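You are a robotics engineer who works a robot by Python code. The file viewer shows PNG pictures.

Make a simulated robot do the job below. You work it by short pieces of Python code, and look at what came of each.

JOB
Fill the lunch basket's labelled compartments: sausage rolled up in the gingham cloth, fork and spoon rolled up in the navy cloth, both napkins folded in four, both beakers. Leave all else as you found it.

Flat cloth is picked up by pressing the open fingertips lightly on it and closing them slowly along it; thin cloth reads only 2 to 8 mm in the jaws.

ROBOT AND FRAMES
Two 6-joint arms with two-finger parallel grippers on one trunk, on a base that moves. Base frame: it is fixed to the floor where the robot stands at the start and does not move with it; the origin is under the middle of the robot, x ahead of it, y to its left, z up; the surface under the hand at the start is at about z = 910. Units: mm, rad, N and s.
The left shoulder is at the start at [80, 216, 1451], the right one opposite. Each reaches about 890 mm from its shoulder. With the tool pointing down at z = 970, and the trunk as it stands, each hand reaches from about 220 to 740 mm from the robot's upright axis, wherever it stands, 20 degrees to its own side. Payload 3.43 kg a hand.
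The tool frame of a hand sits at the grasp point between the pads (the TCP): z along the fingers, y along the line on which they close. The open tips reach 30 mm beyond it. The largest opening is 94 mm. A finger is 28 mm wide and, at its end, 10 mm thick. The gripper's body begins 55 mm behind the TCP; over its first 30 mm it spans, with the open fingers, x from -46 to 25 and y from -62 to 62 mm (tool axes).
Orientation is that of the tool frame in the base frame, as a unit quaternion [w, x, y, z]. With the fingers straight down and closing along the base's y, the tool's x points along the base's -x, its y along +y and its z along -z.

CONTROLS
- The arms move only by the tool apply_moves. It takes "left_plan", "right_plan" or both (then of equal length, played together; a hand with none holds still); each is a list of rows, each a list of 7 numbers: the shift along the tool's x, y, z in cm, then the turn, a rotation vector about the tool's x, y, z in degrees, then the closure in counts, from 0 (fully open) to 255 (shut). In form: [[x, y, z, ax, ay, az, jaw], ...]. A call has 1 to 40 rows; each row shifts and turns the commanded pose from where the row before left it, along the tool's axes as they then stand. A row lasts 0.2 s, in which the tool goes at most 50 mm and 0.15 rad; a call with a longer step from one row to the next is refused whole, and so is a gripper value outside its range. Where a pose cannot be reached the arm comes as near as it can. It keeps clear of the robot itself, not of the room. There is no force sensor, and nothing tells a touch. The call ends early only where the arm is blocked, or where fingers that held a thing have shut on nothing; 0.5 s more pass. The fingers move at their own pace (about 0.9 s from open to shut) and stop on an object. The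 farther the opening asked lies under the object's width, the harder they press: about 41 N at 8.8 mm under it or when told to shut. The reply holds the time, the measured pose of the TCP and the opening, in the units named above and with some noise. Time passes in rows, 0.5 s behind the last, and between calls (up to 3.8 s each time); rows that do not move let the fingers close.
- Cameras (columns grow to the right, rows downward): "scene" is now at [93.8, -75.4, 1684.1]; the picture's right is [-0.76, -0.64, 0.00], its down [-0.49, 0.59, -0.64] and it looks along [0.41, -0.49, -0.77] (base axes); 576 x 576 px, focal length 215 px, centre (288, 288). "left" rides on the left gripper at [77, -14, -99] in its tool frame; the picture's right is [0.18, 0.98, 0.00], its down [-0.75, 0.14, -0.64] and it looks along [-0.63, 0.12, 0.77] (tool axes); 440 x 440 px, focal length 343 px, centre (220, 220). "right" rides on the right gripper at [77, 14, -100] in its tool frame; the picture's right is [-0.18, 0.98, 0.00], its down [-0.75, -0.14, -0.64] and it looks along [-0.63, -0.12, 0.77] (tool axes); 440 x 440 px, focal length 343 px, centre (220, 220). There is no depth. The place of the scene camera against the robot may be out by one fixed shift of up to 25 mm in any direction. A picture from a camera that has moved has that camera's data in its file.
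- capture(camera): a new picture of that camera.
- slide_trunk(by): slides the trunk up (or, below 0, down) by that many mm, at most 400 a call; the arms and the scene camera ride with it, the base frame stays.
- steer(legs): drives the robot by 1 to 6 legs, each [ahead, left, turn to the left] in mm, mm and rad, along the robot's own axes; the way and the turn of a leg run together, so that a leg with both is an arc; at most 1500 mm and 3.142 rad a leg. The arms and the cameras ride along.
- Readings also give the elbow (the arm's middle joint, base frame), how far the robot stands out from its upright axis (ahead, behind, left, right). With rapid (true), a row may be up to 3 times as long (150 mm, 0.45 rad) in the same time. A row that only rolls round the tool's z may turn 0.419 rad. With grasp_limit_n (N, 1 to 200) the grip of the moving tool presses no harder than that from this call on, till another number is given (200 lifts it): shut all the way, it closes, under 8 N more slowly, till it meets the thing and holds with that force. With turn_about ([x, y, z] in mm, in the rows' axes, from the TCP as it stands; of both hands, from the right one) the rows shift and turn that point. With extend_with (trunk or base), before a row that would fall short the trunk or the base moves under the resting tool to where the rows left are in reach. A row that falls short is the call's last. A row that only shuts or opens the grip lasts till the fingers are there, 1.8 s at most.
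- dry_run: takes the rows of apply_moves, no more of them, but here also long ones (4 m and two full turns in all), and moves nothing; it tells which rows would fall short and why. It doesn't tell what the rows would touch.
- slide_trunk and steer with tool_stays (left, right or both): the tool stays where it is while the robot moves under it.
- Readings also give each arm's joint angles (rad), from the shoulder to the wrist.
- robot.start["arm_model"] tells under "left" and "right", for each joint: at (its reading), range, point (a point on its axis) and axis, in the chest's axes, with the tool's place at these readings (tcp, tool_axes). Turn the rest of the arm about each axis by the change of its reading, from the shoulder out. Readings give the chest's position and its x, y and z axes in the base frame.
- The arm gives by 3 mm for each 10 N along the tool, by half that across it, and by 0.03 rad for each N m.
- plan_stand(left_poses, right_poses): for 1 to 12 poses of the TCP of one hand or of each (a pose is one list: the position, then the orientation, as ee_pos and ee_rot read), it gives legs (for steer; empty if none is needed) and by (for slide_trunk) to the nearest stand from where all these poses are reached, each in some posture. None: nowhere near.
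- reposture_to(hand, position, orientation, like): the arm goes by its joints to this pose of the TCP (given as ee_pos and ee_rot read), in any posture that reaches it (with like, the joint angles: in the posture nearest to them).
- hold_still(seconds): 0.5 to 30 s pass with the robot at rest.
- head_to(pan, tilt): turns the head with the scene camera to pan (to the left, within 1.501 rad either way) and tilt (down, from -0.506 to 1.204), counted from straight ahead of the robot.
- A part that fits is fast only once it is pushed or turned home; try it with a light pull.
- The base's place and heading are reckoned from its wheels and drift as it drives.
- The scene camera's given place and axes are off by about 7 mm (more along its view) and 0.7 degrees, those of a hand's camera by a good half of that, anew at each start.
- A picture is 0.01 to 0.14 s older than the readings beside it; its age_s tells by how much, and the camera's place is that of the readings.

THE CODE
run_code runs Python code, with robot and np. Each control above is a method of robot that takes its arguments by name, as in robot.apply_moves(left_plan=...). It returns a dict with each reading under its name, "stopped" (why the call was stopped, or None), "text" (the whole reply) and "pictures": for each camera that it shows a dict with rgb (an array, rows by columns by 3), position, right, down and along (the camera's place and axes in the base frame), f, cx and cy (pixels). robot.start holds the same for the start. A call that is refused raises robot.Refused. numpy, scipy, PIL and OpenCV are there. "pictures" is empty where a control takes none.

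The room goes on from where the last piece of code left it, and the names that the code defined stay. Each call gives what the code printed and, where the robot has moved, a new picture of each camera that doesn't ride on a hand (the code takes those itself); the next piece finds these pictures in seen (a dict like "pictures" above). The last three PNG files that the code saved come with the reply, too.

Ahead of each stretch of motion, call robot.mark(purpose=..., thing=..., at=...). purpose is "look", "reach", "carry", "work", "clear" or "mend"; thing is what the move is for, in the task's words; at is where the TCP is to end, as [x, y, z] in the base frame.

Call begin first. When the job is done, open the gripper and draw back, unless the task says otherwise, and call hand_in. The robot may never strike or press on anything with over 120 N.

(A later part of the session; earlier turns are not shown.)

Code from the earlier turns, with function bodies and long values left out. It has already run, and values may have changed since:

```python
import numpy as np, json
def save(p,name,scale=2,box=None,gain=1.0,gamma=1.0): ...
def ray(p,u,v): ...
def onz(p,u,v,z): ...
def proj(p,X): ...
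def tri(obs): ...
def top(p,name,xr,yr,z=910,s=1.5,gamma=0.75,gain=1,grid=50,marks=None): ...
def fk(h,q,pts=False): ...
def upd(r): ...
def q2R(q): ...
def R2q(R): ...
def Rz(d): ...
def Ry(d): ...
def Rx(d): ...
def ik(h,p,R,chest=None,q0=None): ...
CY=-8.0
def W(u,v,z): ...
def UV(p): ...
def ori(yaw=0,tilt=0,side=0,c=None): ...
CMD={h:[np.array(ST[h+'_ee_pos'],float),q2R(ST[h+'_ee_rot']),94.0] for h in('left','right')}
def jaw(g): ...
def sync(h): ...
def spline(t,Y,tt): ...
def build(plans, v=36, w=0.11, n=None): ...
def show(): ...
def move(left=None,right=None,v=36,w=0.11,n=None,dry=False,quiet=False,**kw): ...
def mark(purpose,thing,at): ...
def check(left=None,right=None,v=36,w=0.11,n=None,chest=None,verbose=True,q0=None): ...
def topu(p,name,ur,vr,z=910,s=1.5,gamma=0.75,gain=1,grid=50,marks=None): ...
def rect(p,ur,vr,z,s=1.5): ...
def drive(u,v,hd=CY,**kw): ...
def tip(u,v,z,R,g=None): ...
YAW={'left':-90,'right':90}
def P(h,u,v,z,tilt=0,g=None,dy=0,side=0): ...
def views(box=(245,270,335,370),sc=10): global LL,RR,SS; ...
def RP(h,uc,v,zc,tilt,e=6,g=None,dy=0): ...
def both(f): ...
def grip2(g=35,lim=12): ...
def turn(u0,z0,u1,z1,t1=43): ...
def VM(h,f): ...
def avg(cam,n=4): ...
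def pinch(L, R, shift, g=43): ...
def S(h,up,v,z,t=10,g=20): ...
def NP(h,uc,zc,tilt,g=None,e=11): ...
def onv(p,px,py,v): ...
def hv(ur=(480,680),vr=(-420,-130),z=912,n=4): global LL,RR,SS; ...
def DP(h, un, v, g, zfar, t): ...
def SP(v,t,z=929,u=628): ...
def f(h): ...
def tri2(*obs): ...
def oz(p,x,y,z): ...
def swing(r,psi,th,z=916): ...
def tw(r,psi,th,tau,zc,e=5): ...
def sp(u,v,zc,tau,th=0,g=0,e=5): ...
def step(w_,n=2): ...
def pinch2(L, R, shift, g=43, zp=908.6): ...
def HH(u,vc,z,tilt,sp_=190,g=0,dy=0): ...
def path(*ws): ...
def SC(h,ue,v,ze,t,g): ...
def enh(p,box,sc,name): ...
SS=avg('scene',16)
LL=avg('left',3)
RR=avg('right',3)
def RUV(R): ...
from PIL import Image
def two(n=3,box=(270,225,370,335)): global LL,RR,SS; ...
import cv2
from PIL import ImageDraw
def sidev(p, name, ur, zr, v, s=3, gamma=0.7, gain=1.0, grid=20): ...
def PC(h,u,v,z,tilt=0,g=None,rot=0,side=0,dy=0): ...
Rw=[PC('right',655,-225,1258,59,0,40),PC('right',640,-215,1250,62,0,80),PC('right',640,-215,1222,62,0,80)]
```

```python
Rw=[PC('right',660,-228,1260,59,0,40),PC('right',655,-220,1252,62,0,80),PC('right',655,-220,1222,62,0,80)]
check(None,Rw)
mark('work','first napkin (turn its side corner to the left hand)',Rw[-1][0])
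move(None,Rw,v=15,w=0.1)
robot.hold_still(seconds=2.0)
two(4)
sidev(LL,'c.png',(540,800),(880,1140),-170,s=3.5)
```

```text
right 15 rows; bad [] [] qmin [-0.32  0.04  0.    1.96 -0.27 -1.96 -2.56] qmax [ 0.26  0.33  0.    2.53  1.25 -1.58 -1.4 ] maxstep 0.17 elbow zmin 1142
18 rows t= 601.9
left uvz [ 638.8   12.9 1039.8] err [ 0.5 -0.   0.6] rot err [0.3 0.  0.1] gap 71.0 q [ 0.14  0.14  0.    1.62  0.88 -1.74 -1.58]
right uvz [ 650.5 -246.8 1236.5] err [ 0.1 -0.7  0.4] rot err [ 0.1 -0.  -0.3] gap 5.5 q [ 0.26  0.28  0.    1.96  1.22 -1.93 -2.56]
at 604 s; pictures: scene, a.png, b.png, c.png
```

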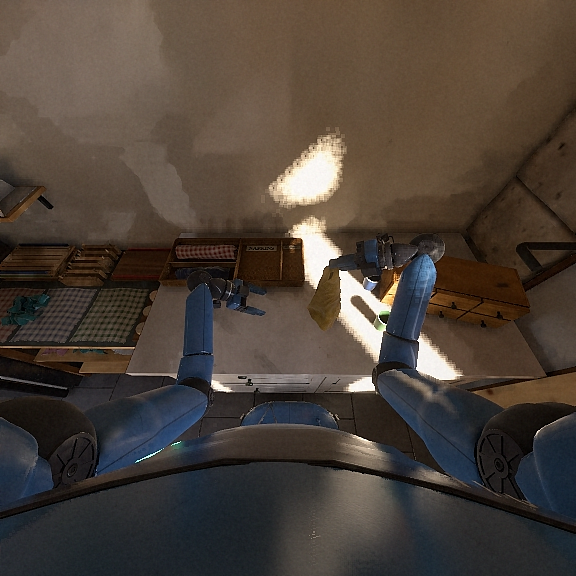

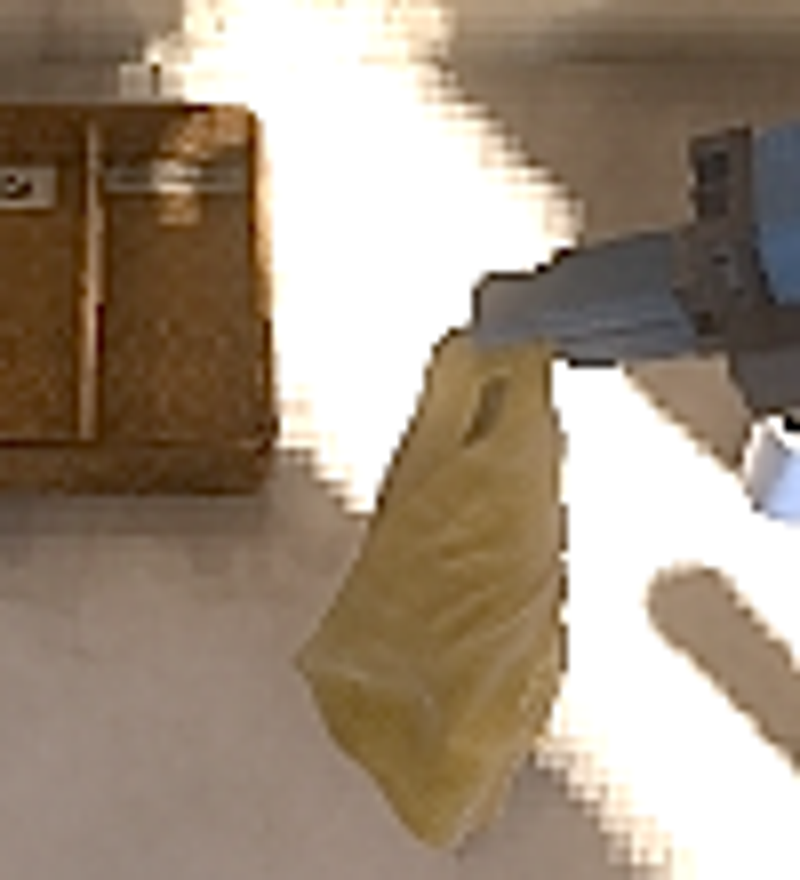

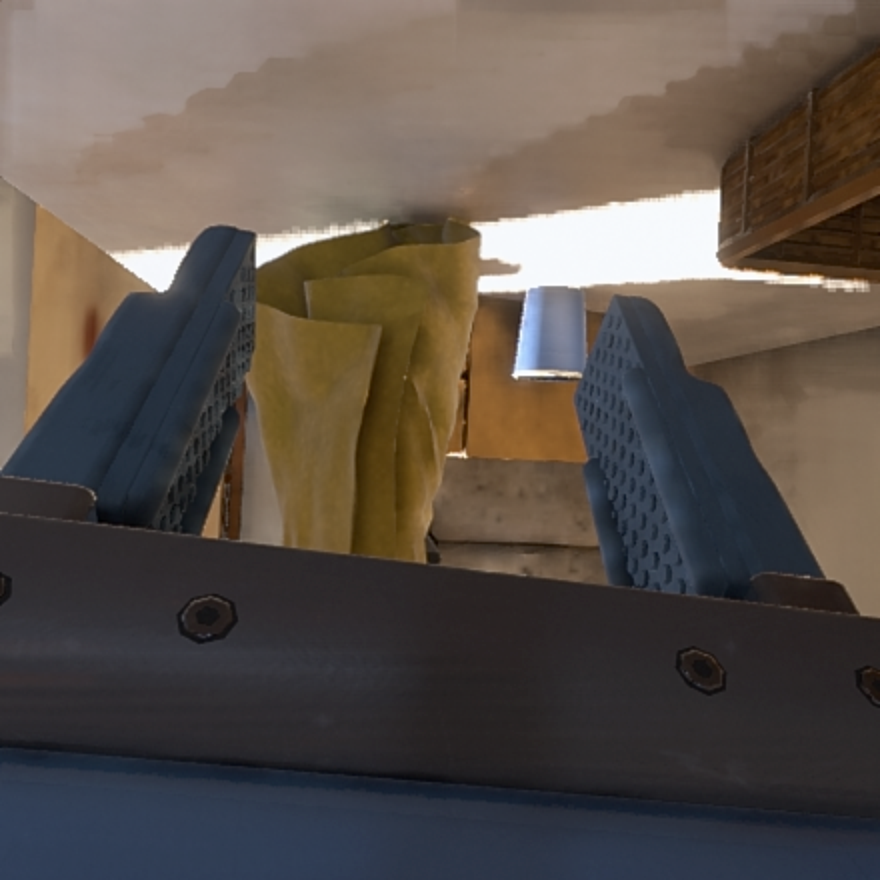

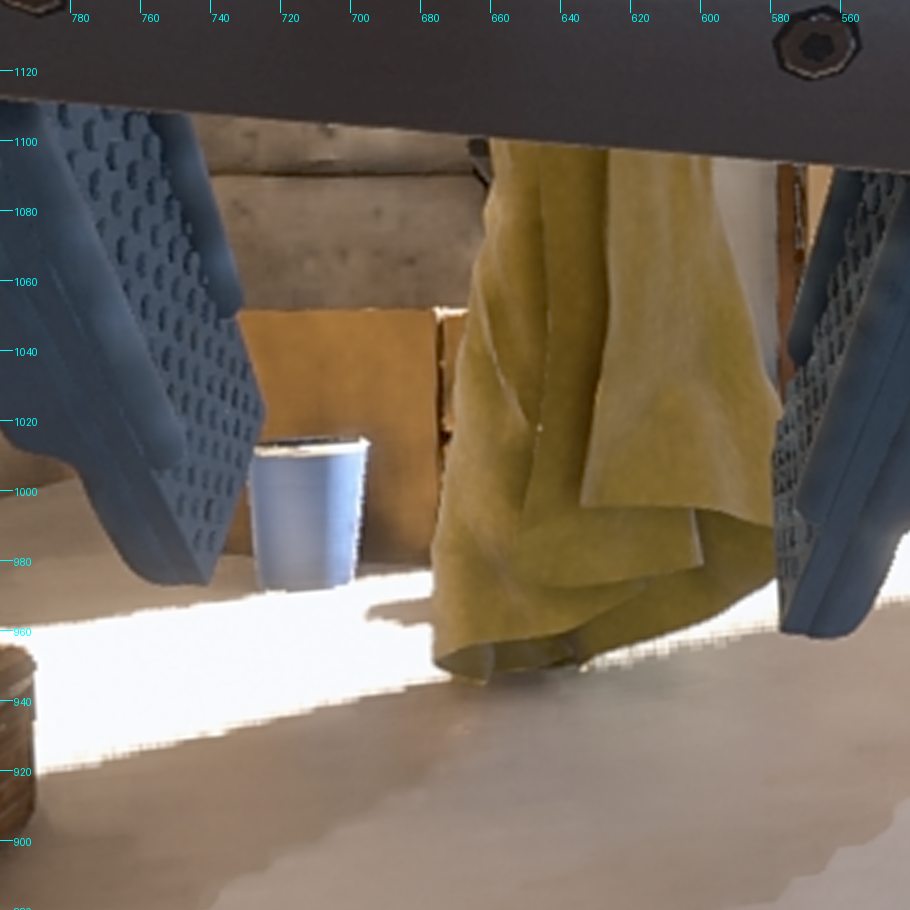

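```python
two(6)
print(tri2((LL,190.5,162.5),(SS,307.1,307.8)))
print('bottom-edge fold',tri2((LL,129,151),(SS,324.5,331)))
sidev(LL,'c.png',(540,720),(920,1120),-160,s=4.5)
```

```text
(array([ 636.7, -174.8,  996. ]), array([3.1, 3.1]))
bottom-edge fold (array([ 563.4, -238.7,  973.7]), array([6.8, 6.8]))
at 609 s; pictures: a.png, b.png, c.png
```

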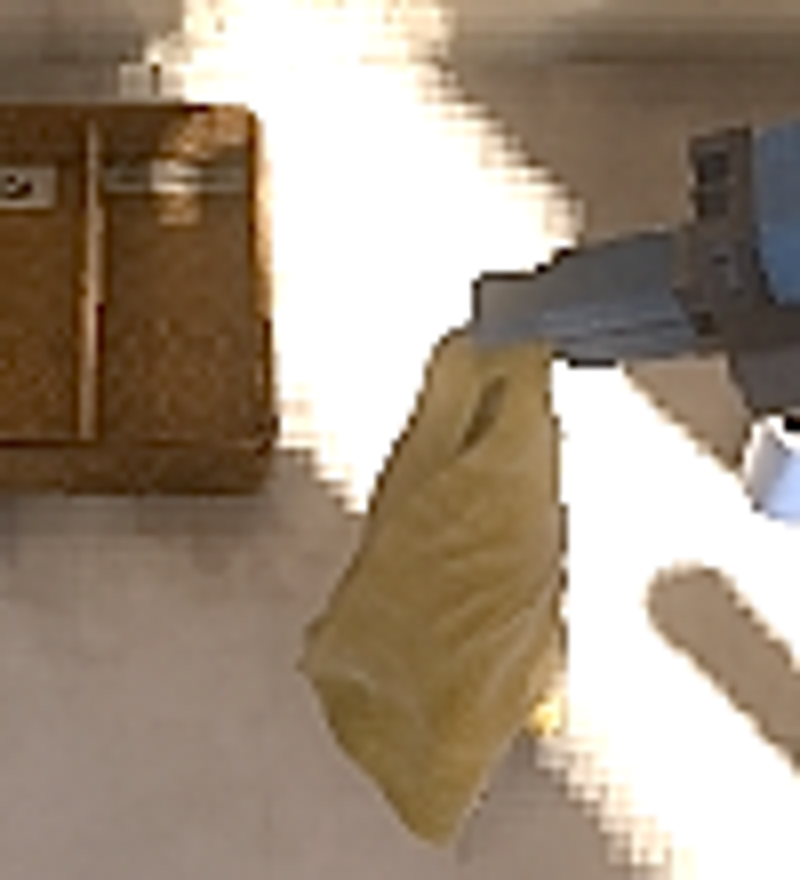

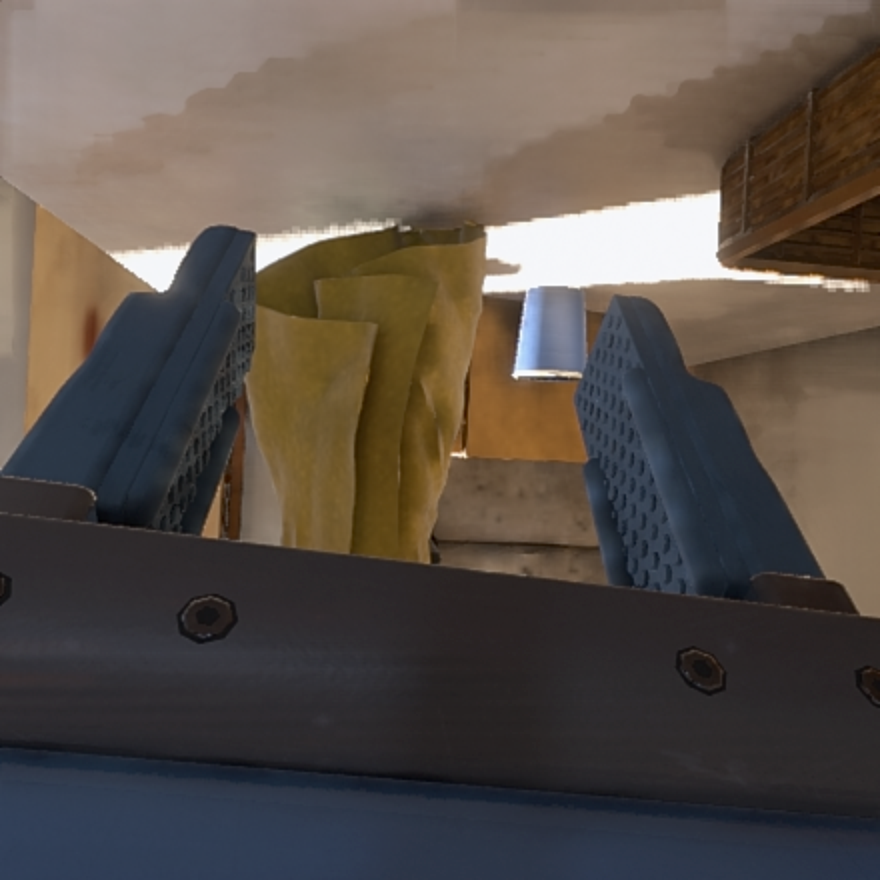

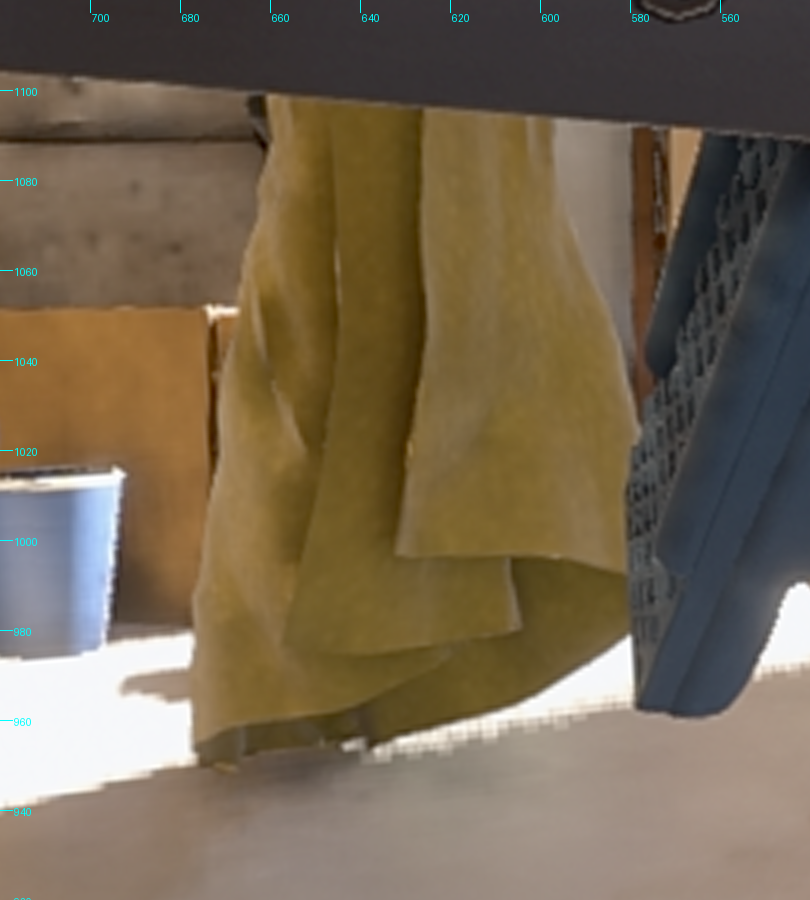

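```python
Lw=[PC('left',622,-140,1025,0,54,-10,-55)]
check(Lw,None)
print(RUV(Lw[0][1]))
mark('reach','first napkin (second corner)',PC('left',615,-198,1003,0,0,-10,-55)[0])
move(Lw,None,v=30)
LL0=LL
two(4)
print(UV(LL['position']))
sidev(LL,'c.png',(540,720),(920,1120),-175,s=4.5)
```

```text
left 4 rows; bad [] [] qmin [-0.15  0.14  0.    1.47  0.89 -1.74 -1.59] qmax [ 0.14  0.22  0.    1.61  0.97 -1.67 -1.49] maxstep 0.09 elbow zmin 1149
[[ 0.1   0.56 -0.82]
 [ 0.98 -0.17 -0.  ]
 [-0.14 -0.81 -0.57]]
5 rows t= 610.1
left uvz [ 626.3 -116.9 1041.7] err [-0.  -1.1 -0.5] rot err [-0.  -0.2 -0.2] gap 54.0 q [-0.15  0.22  0.    1.47  0.96 -1.66 -1.49]
right uvz [ 650.9 -247.1 1235.9] err [ 0.5 -1.  -0.2] rot err [ 0.1 -0.  -0.3] gap 5.5 q [ 0.26  0.28  0.    1.96  1.22 -1.93 -2.56]
[ 636.14065459    8.16382893 1038.11897401]
at 611 s; pictures: scene, a.png, b.png, c.png
```

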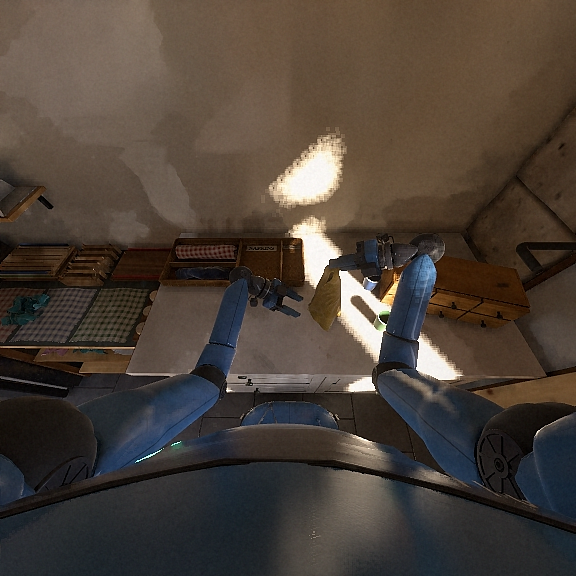

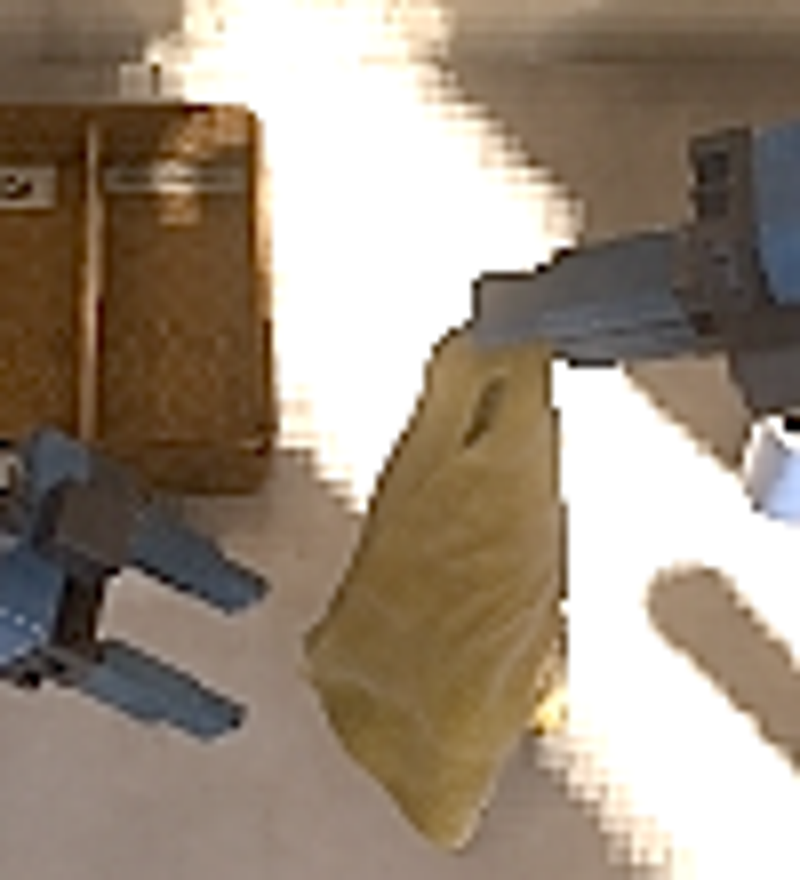

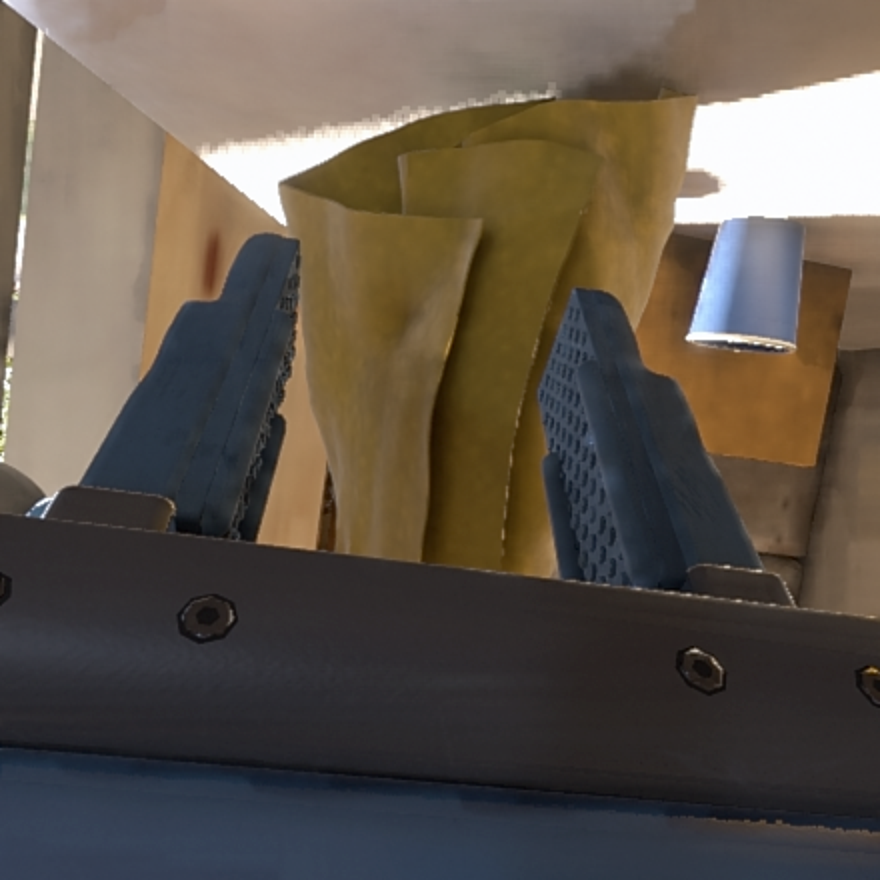

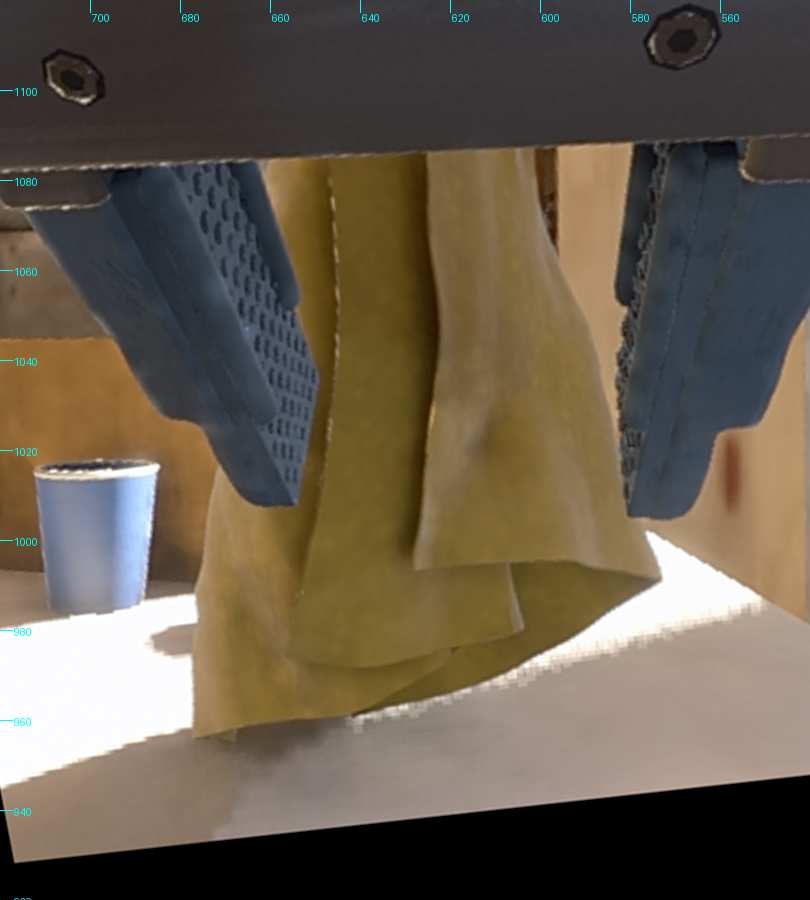

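```python
print('B',tri2((LL0,188,162),(LL,241,109.5)),tri2((LL0,188,162),(LL,241,109.5),(SS,307.8,309)))
print('A',tri2((LL0,158,140.5),(LL,199,78)))
print('A2',tri2((LL0,218.5,139),(LL,301,78)))
print('fold',tri2((LL,139.5,92),(SS,326.5,331)))
print('left tips in scene',tri2((SS,270+255/8,225+595/8),(LL,290,160)), UV(CMD['left'][0]) if isinstance(CMD['left'],tuple) else '')
```

```text
B (array([ 630.2, -143. , 1000.4]), array([1.2, 1.2])) (array([ 631.5, -176.7,  994.5]), array([0.6, 4. , 4. ]))
A (array([ 602.2, -187.7,  975.3]), array([1.3, 1.3]))
A2 (array([ 659.7, -200.2,  964.9]), array([1.1, 1.1]))
fold (array([ 552.7, -242.3,  975.7]), array([2.8, 2.8]))
left tips in scene (array([ 658.4, -154.5, 1020.2]), array([4.2, 4.2]))
at 611 s; pictures: none, as the robot has not moved
```

```python
Lw=[PC('left',614,-191,1001,0,50,-10,-55)]
mark('reach','first napkin (second corner)',Lw[0][0])
move(Lw,None,v=20)
two(3)
sidev(LL,'c.png',(560,680),(940,1080),-180,s=6)
```

```text
3 rows t= 611.5
left uvz [ 618.3 -167.2 1017.6] err [ 0.  -0.4 -0.6] rot err [-0.1  0.3 -0.1] gap 51.1 q [-0.26  0.24  0.    1.38  0.96 -1.53 -1.48]
right uvz [ 650.7 -247.1 1236. ] err [ 0.3 -1.1 -0.1] rot err [ 0.1 -0.  -0.3] gap 5.5 q [ 0.26  0.28  0.    1.96  1.22 -1.93 -2.56]
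at 612 s; pictures: scene, a.png, b.png, c.png
```

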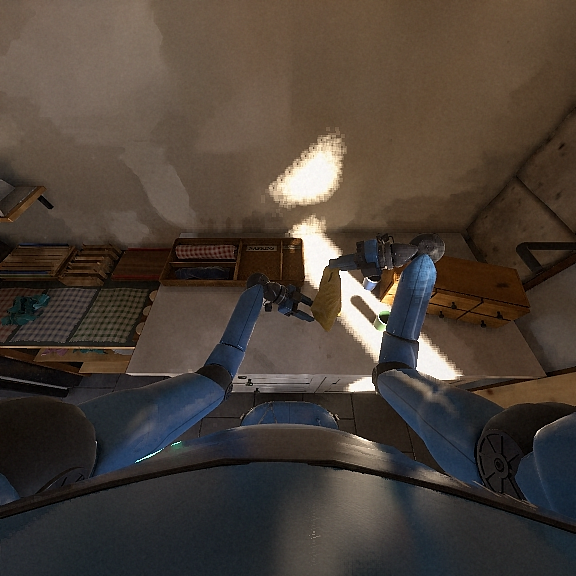

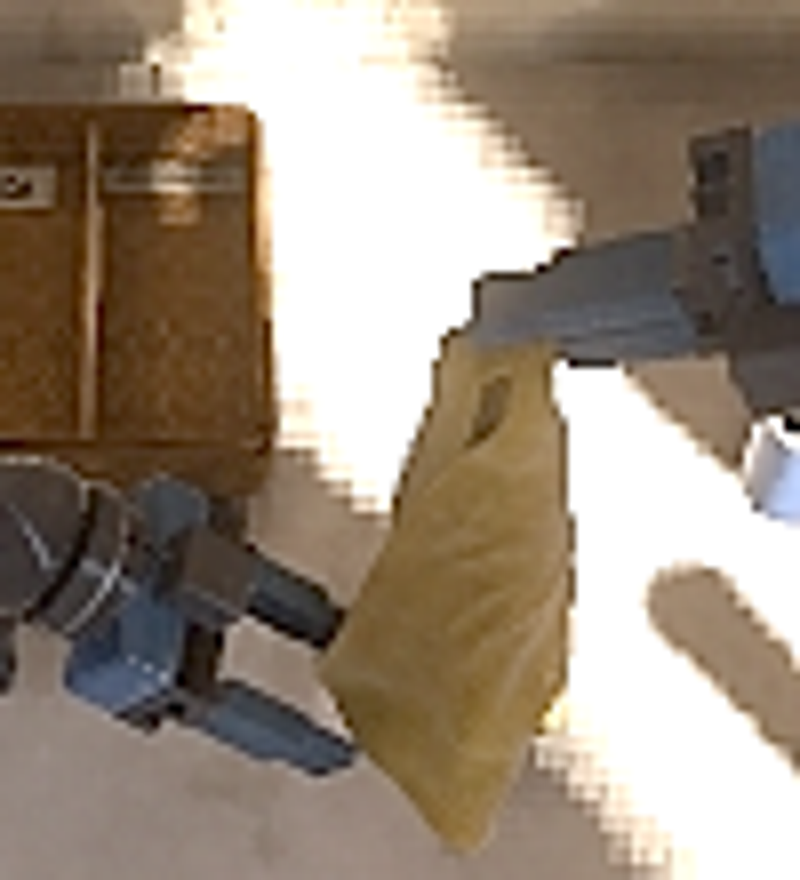

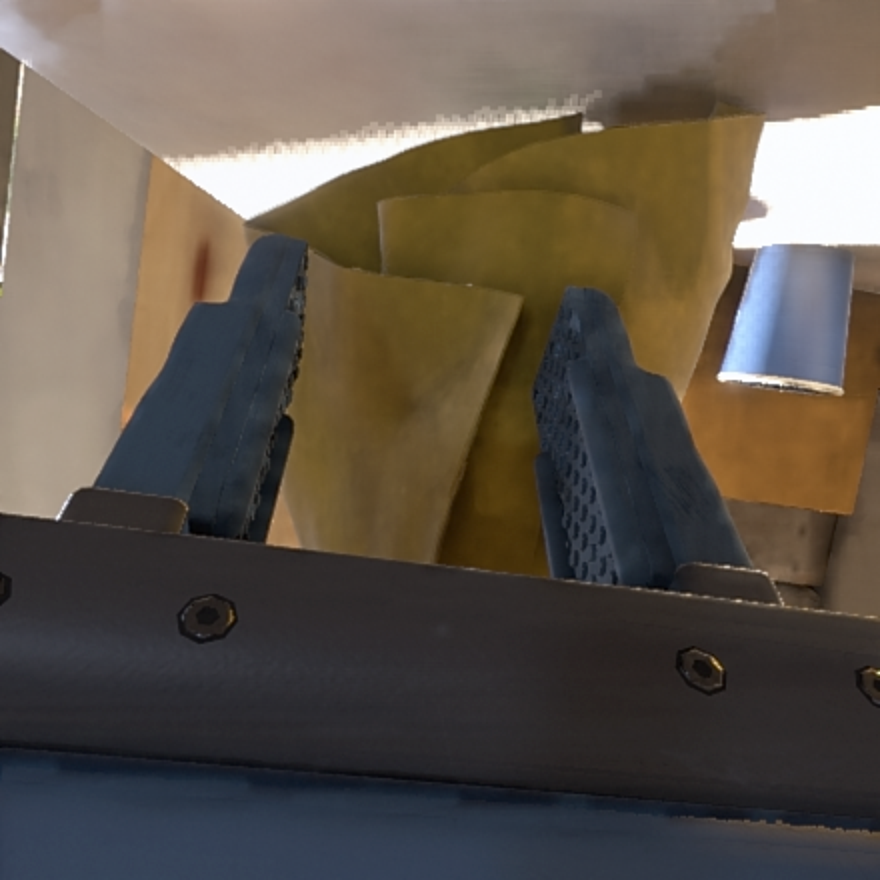

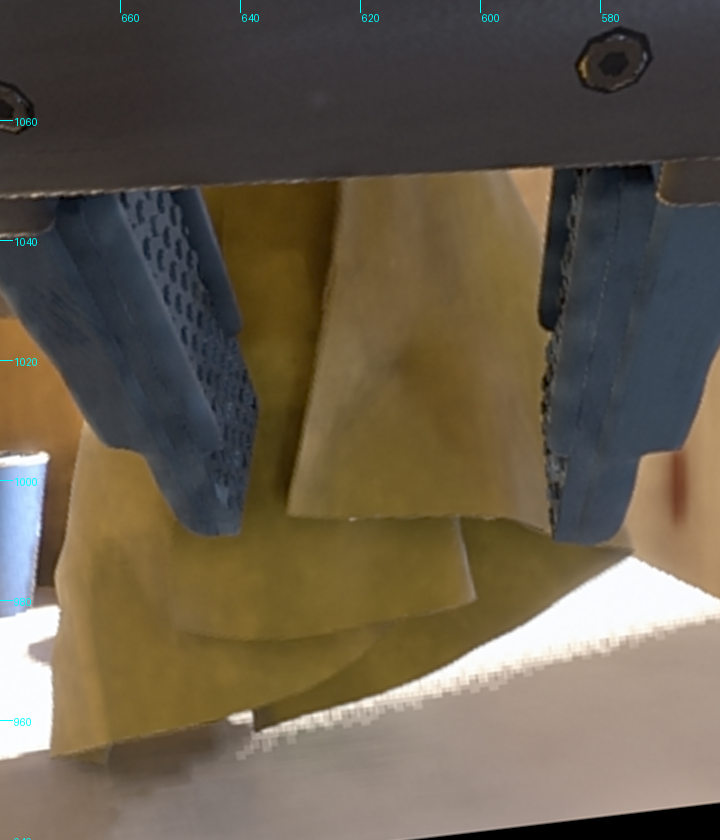

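```python
Lw=[PC('left',613,-199,1000,0,50,-10,-55),PC('left',601,-199,1000,0,26,-10,-55),PC('left',601,-200,1000,0,0,-10,-55),PC('left',601,-200,1000,0,0,-10,-55)]
move(Lw,None,n=[1,3,3,1],grasp_limit_n=200)
two(3)
```

```text
8 rows t= 618.3
left uvz [ 605.4 -176.6 1016.8] err [ 0.1 -0.8 -0.4] rot err [ 0.   0.  -0.1] gap 5.9 q [-0.29  0.21  0.    1.42  0.95 -1.51 -1.46]
right uvz [ 650.7 -246.8 1236.1] err [ 0.3 -0.8  0. ] rot err [ 0.1 -0.  -0.3] gap 5.5 q [ 0.26  0.28  0.    1.96  1.22 -1.93 -2.56]
at 619 s; pictures: scene, a.png, b.png
```

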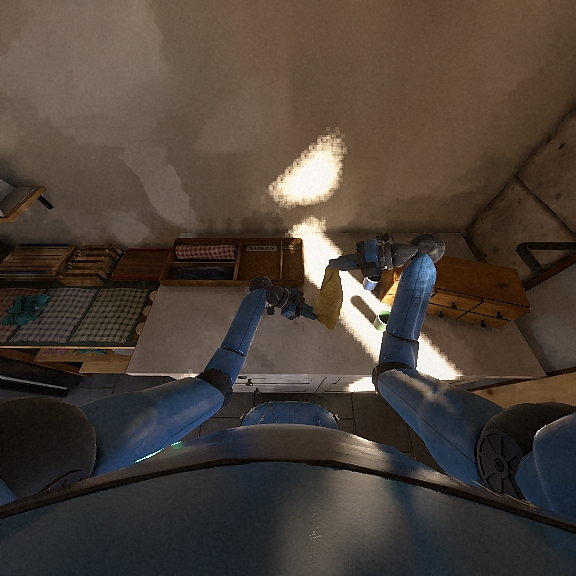

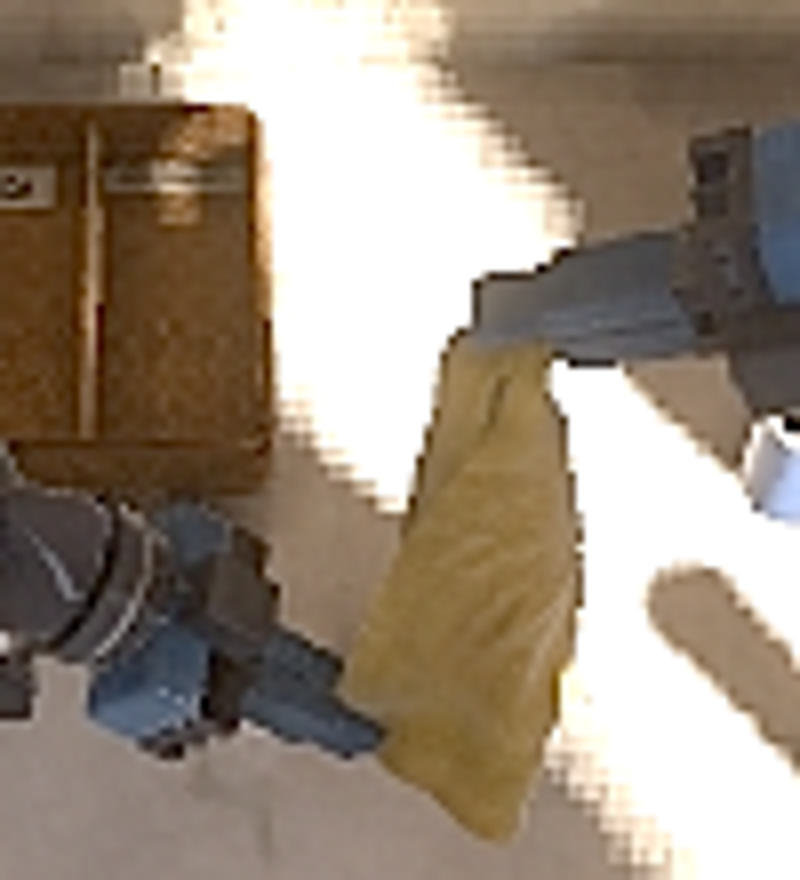

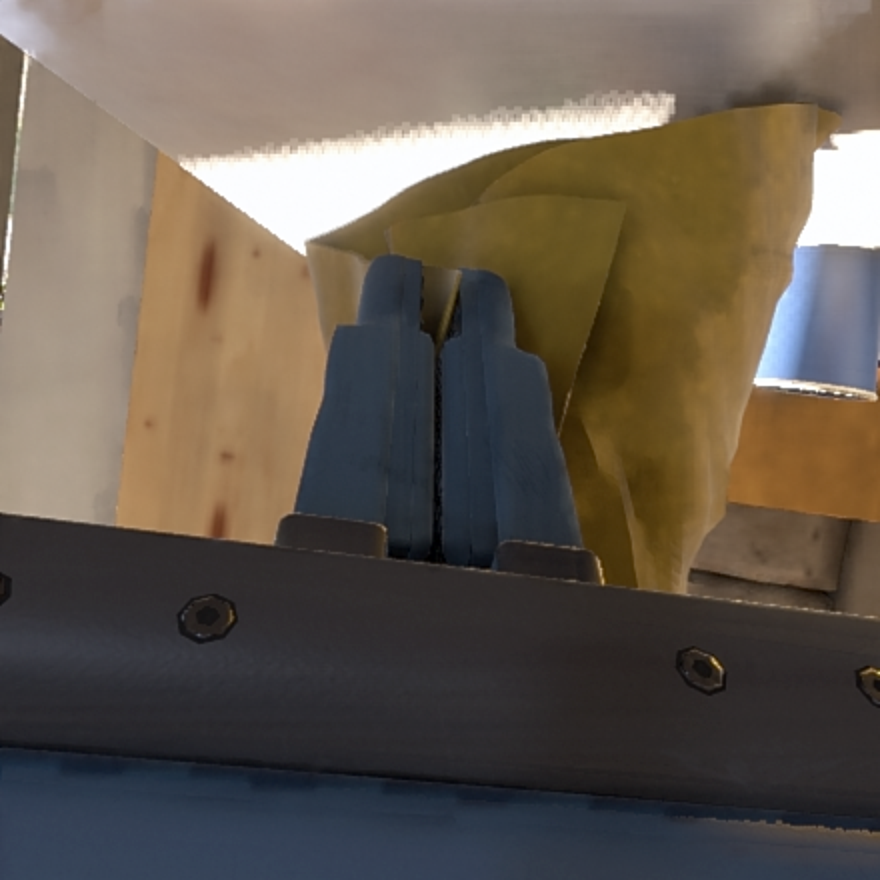

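```python
Rt=[(645,-220,1222,59,60),(628,-218,1215,54,40),(610,-214,1205,49,20),(595,-210,1195,45,0)]
Lt=[(598,-125,1035,8,-8,-42),(596,-55,1082,20,-5,-28),(595,-15,1140,34,-2,-14),(595,-2,1195,45,0,0)]
Rw=[PC('right',u,v,z,t,0,r) for u,v,z,t,r in Rt]
Lw=[PC('left',u,v,z,t,0,r,s) for u,v,z,t,r,s in Lt]
print([round(np.linalg.norm(np.array(a[:3])-np.array(b[:3]))) for a,b in zip(Rt,Lt)])
check(Lw,Rw)
```

```text
[215, 213, 210, 208]
left 16 rows; bad [] [] qmin [-0.51 -0.11  0.    1.42 -0.36 -1.73 -1.46] qmax [-0.16  0.2   0.    2.54  0.95 -1.51 -1.25] maxstep 0.14 elbow zmin 1139
right 16 rows; bad [12 13 14] [2. 4. 3.] qmin [-0.49 -0.12  0.    1.96 -0.34 -1.93 -2.56] qmax [ 0.26  0.28  0.    2.57  1.22 -1.59 -1.26] maxstep 0.14 elbow zmin 1139
at 619 s; pictures: none, as the robot has not moved
```

```python
Rt=[(650,-220,1222,59,60),(643,-218,1213,54,40),(636,-214,1200,48,20),(630,-210,1185,43,0)]
Lt=[(605,-125,1035,8,-8,-42),(613,-55,1080,20,-5,-28),(622,-15,1135,32,-2,-14),(630,-2,1185,43,0,0)]
Rw=[PC('right',u,v,z,t,0,r) for u,v,z,t,r in Rt]
Lw=[PC('left',u,v,z,t,0,r,s) for u,v,z,t,r,s in Lt]
print([round(np.linalg.norm(np.array(a[:3])-np.array(b[:3]))) for a,b in zip(Rt,Lt)])
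check(Lw,Rw)
mark('work','first napkin (spread it between the hands)',Lw[-1][0])
move(Lw,Rw,v=22,w=0.1)
robot.hold_still(seconds=1.5)
def three(n=3,box=(215,215,365,345),sc=6):
    global SS,LL,RR
    SS=avg('scene',n); LL=avg('left',n); RR=avg('right',n)
    save(SS,'a.png',sc,box=box,gamma=0.7,gain=1.2)
    im=np.hstack([LL['rgb'],RR['rgb']]).astype(float)
    Image.fromarray((255*np.clip(im/255,0,1)**0.75).astype(np.uint8)).resize((1540,770),Image.BICUBIC).save('b.png')
three()
```

```text
[215, 213, 210, 208]
left 16 rows; bad [] [] qmin [-0.44 -0.02  0.    1.42 -0.3  -1.73 -1.46] qmax [-0.16  0.2   0.    2.43  0.95 -1.51 -1.29] maxstep 0.13 elbow zmin 1140
right 16 rows; bad [] [] qmin [-0.42 -0.05  0.    1.96 -0.28 -1.93 -2.56] qmax [ 0.26  0.28  0.    2.49  1.22 -1.6  -1.3 ] maxstep 0.12 elbow zmin 1139
16 rows t= 622.4
left uvz [ 609.    -2.8 1207.8] err [-0.5 -0.8  0.9] rot err [-0.1 -0.  -0. ] gap 5.9 q [-0.44 -0.    0.    2.44 -0.3  -1.73 -1.29]
right uvz [ 609.9 -210.7 1207.4] err [ 0.3 -0.7  0.5] rot err [ 0.3 -0.   0. ] gap 5.5 q [-0.41 -0.01  0.    2.44 -0.28 -1.72 -1.3 ]
at 624 s; pictures: scene, a.png, b.png
```

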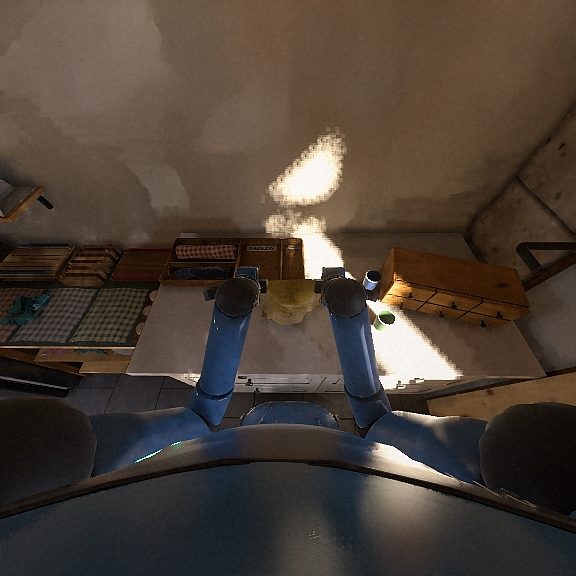

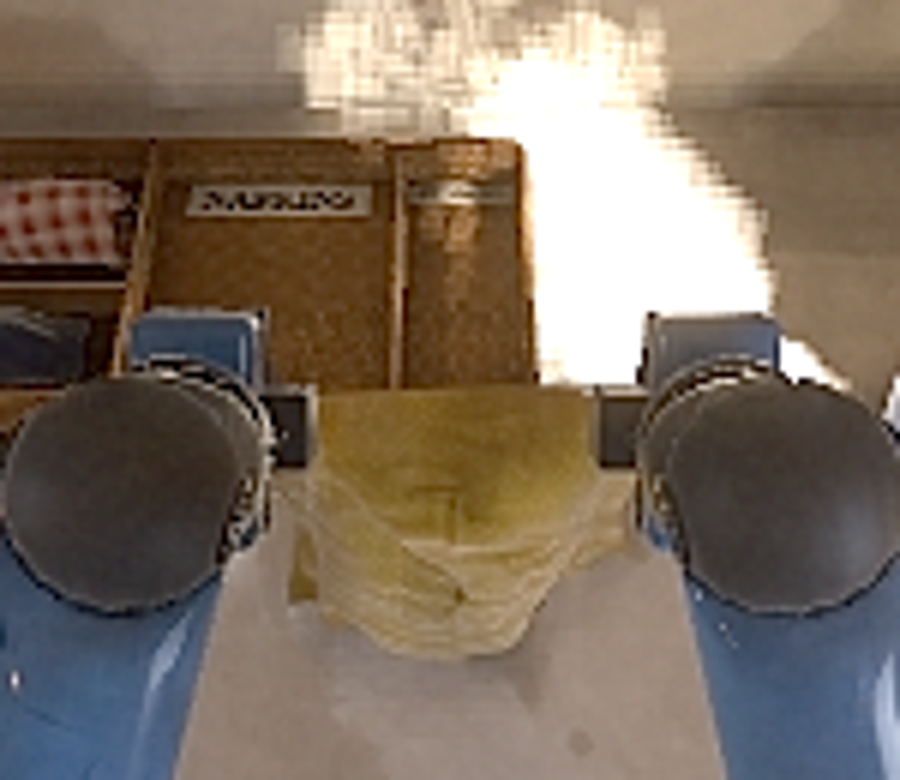

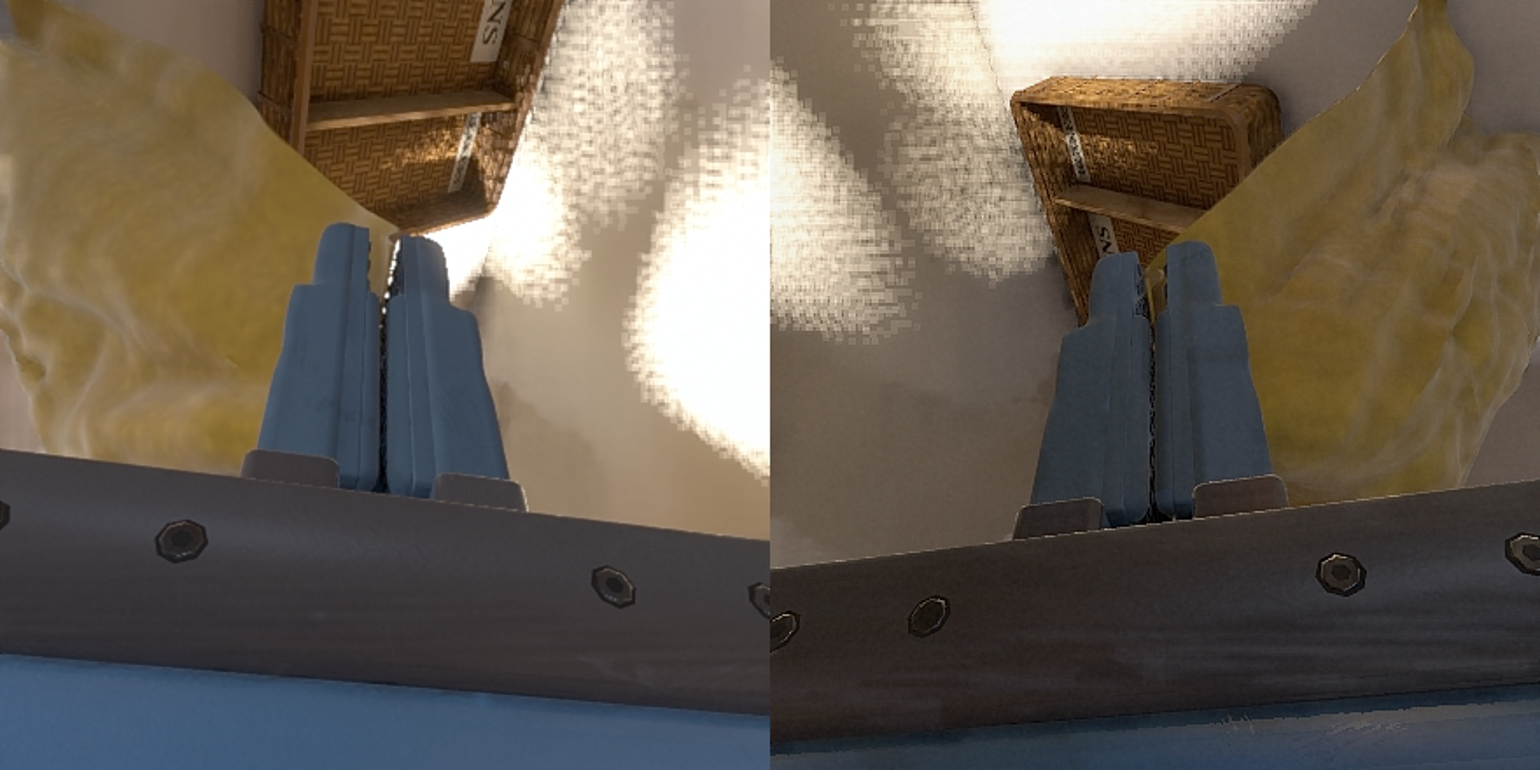

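```python
three(6)
for v in (-2,-106,-210):
    print(proj(SS,W(630,v,1185)),proj(SS,W(615,v,1200)),proj(SS,W(630,v,945)))
print(oz(SS,215+290/6,215+600/6,945),oz(SS,215+640/6,215+530/6,945),oz(SS,215+460/6,215+660/6,945))
```

```text
[254.91210313 281.89120342] [253.81644214 283.22810867] [262.73500839 315.96179075]
[289.18050514 281.94591203] [289.20962335 283.28483514] [288.90136642 316.00774354]
[323.45992253 282.00063822] [324.61455504 283.34158044] [315.0741464 316.0537076]
[634.2  -4.1 945. ] [ 687.5 -241.   945. ] [ 591.8 -116.7  945. ]
at 629 s; pictures: a.png, b.png
```

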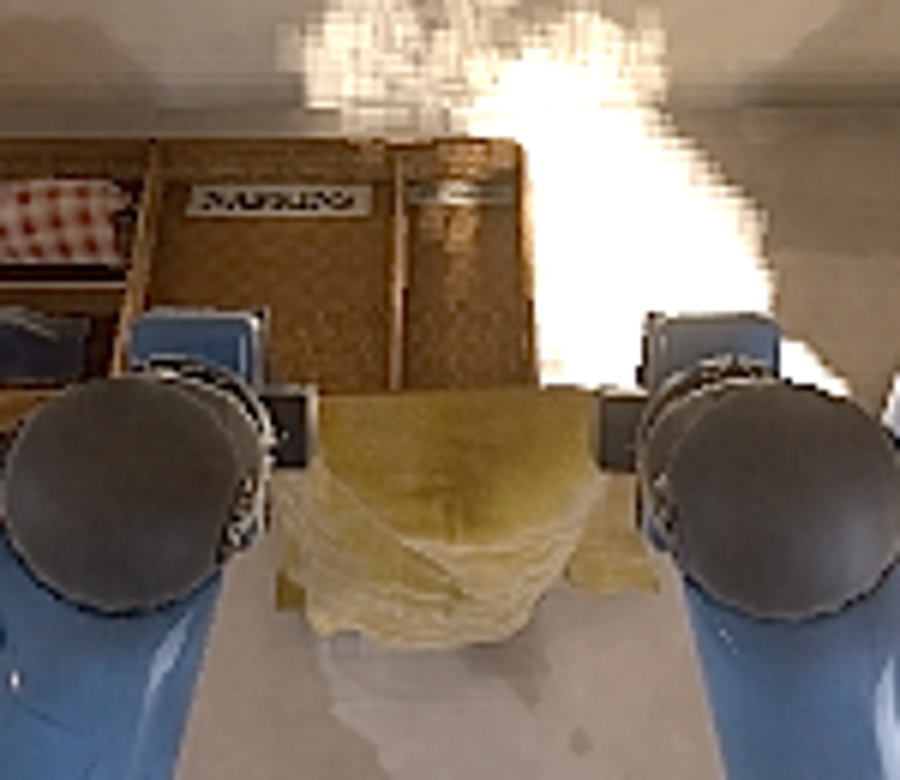

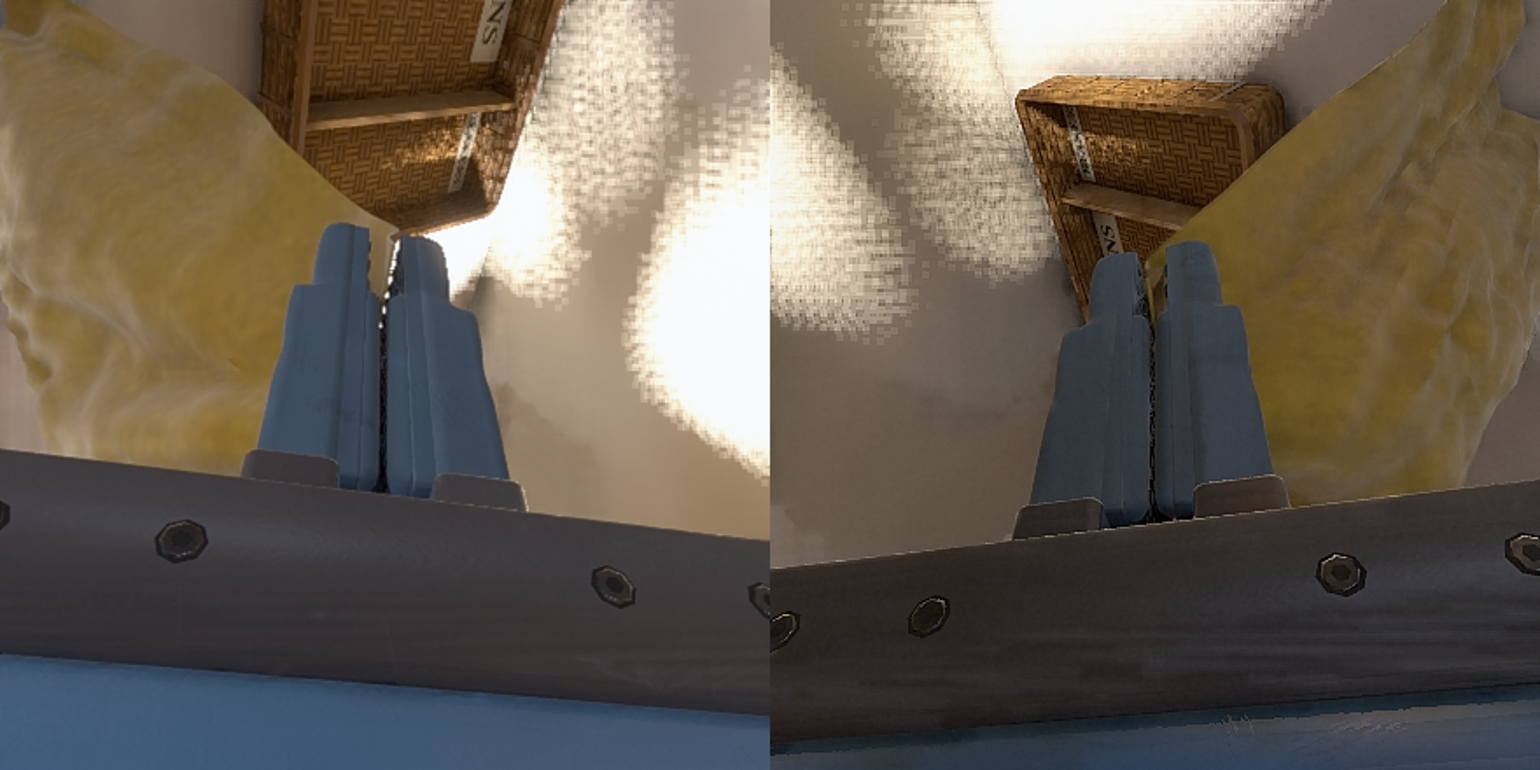

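```python
def H2(u,vc,z,t,sp,g=0): return (P('left',u,vc+sp/2,z,t,g),P('right',u,vc-sp/2,z,t,g))
def go(*hs,**kw):
    Lw=[h[0] for h in hs]; Rw=[h[1] for h in hs]
    return move(Lw,Rw,**kw)
def ck(*hs,**kw):
    return check([h[0] for h in hs],[h[1] for h in hs],**kw)
h=H2(600,-100,1172,38,226)
ck(h)
mark('work','first napkin (spread it between the hands)',h[0][0])
go(h,v=10)
three(3)
```

```text
left 1 rows; bad [] [] qmin [-0.44 -0.05  0.    2.43 -0.29 -1.81 -1.31] qmax [-0.41 -0.    0.    2.49 -0.25 -1.72 -1.29] maxstep 0.09 elbow zmin 1139
right 1 rows; bad [] [] qmin [-0.43 -0.05  0.    2.44 -0.28 -1.81 -1.3 ] qmax [-0.42 -0.01  0.    2.48 -0.27 -1.72 -1.29] maxstep 0.09 elbow zmin 1139
4 rows t= 630.3
left uvz [ 581.4   12.3 1195.8] err [-0.1 -0.7  0.2] rot err [-0.1  0.1 -0.1] gap 5.9 q [-0.41 -0.05  0.    2.49 -0.25 -1.81 -1.31]
right uvz [ 581.6 -213.6 1196. ] err [ 0.1 -0.6  0.4] rot err [ 0.2 -0.   0.1] gap 5.5 q [-0.42 -0.05  0.    2.49 -0.26 -1.81 -1.29]
at 631 s; pictures: scene, a.png, b.png
```

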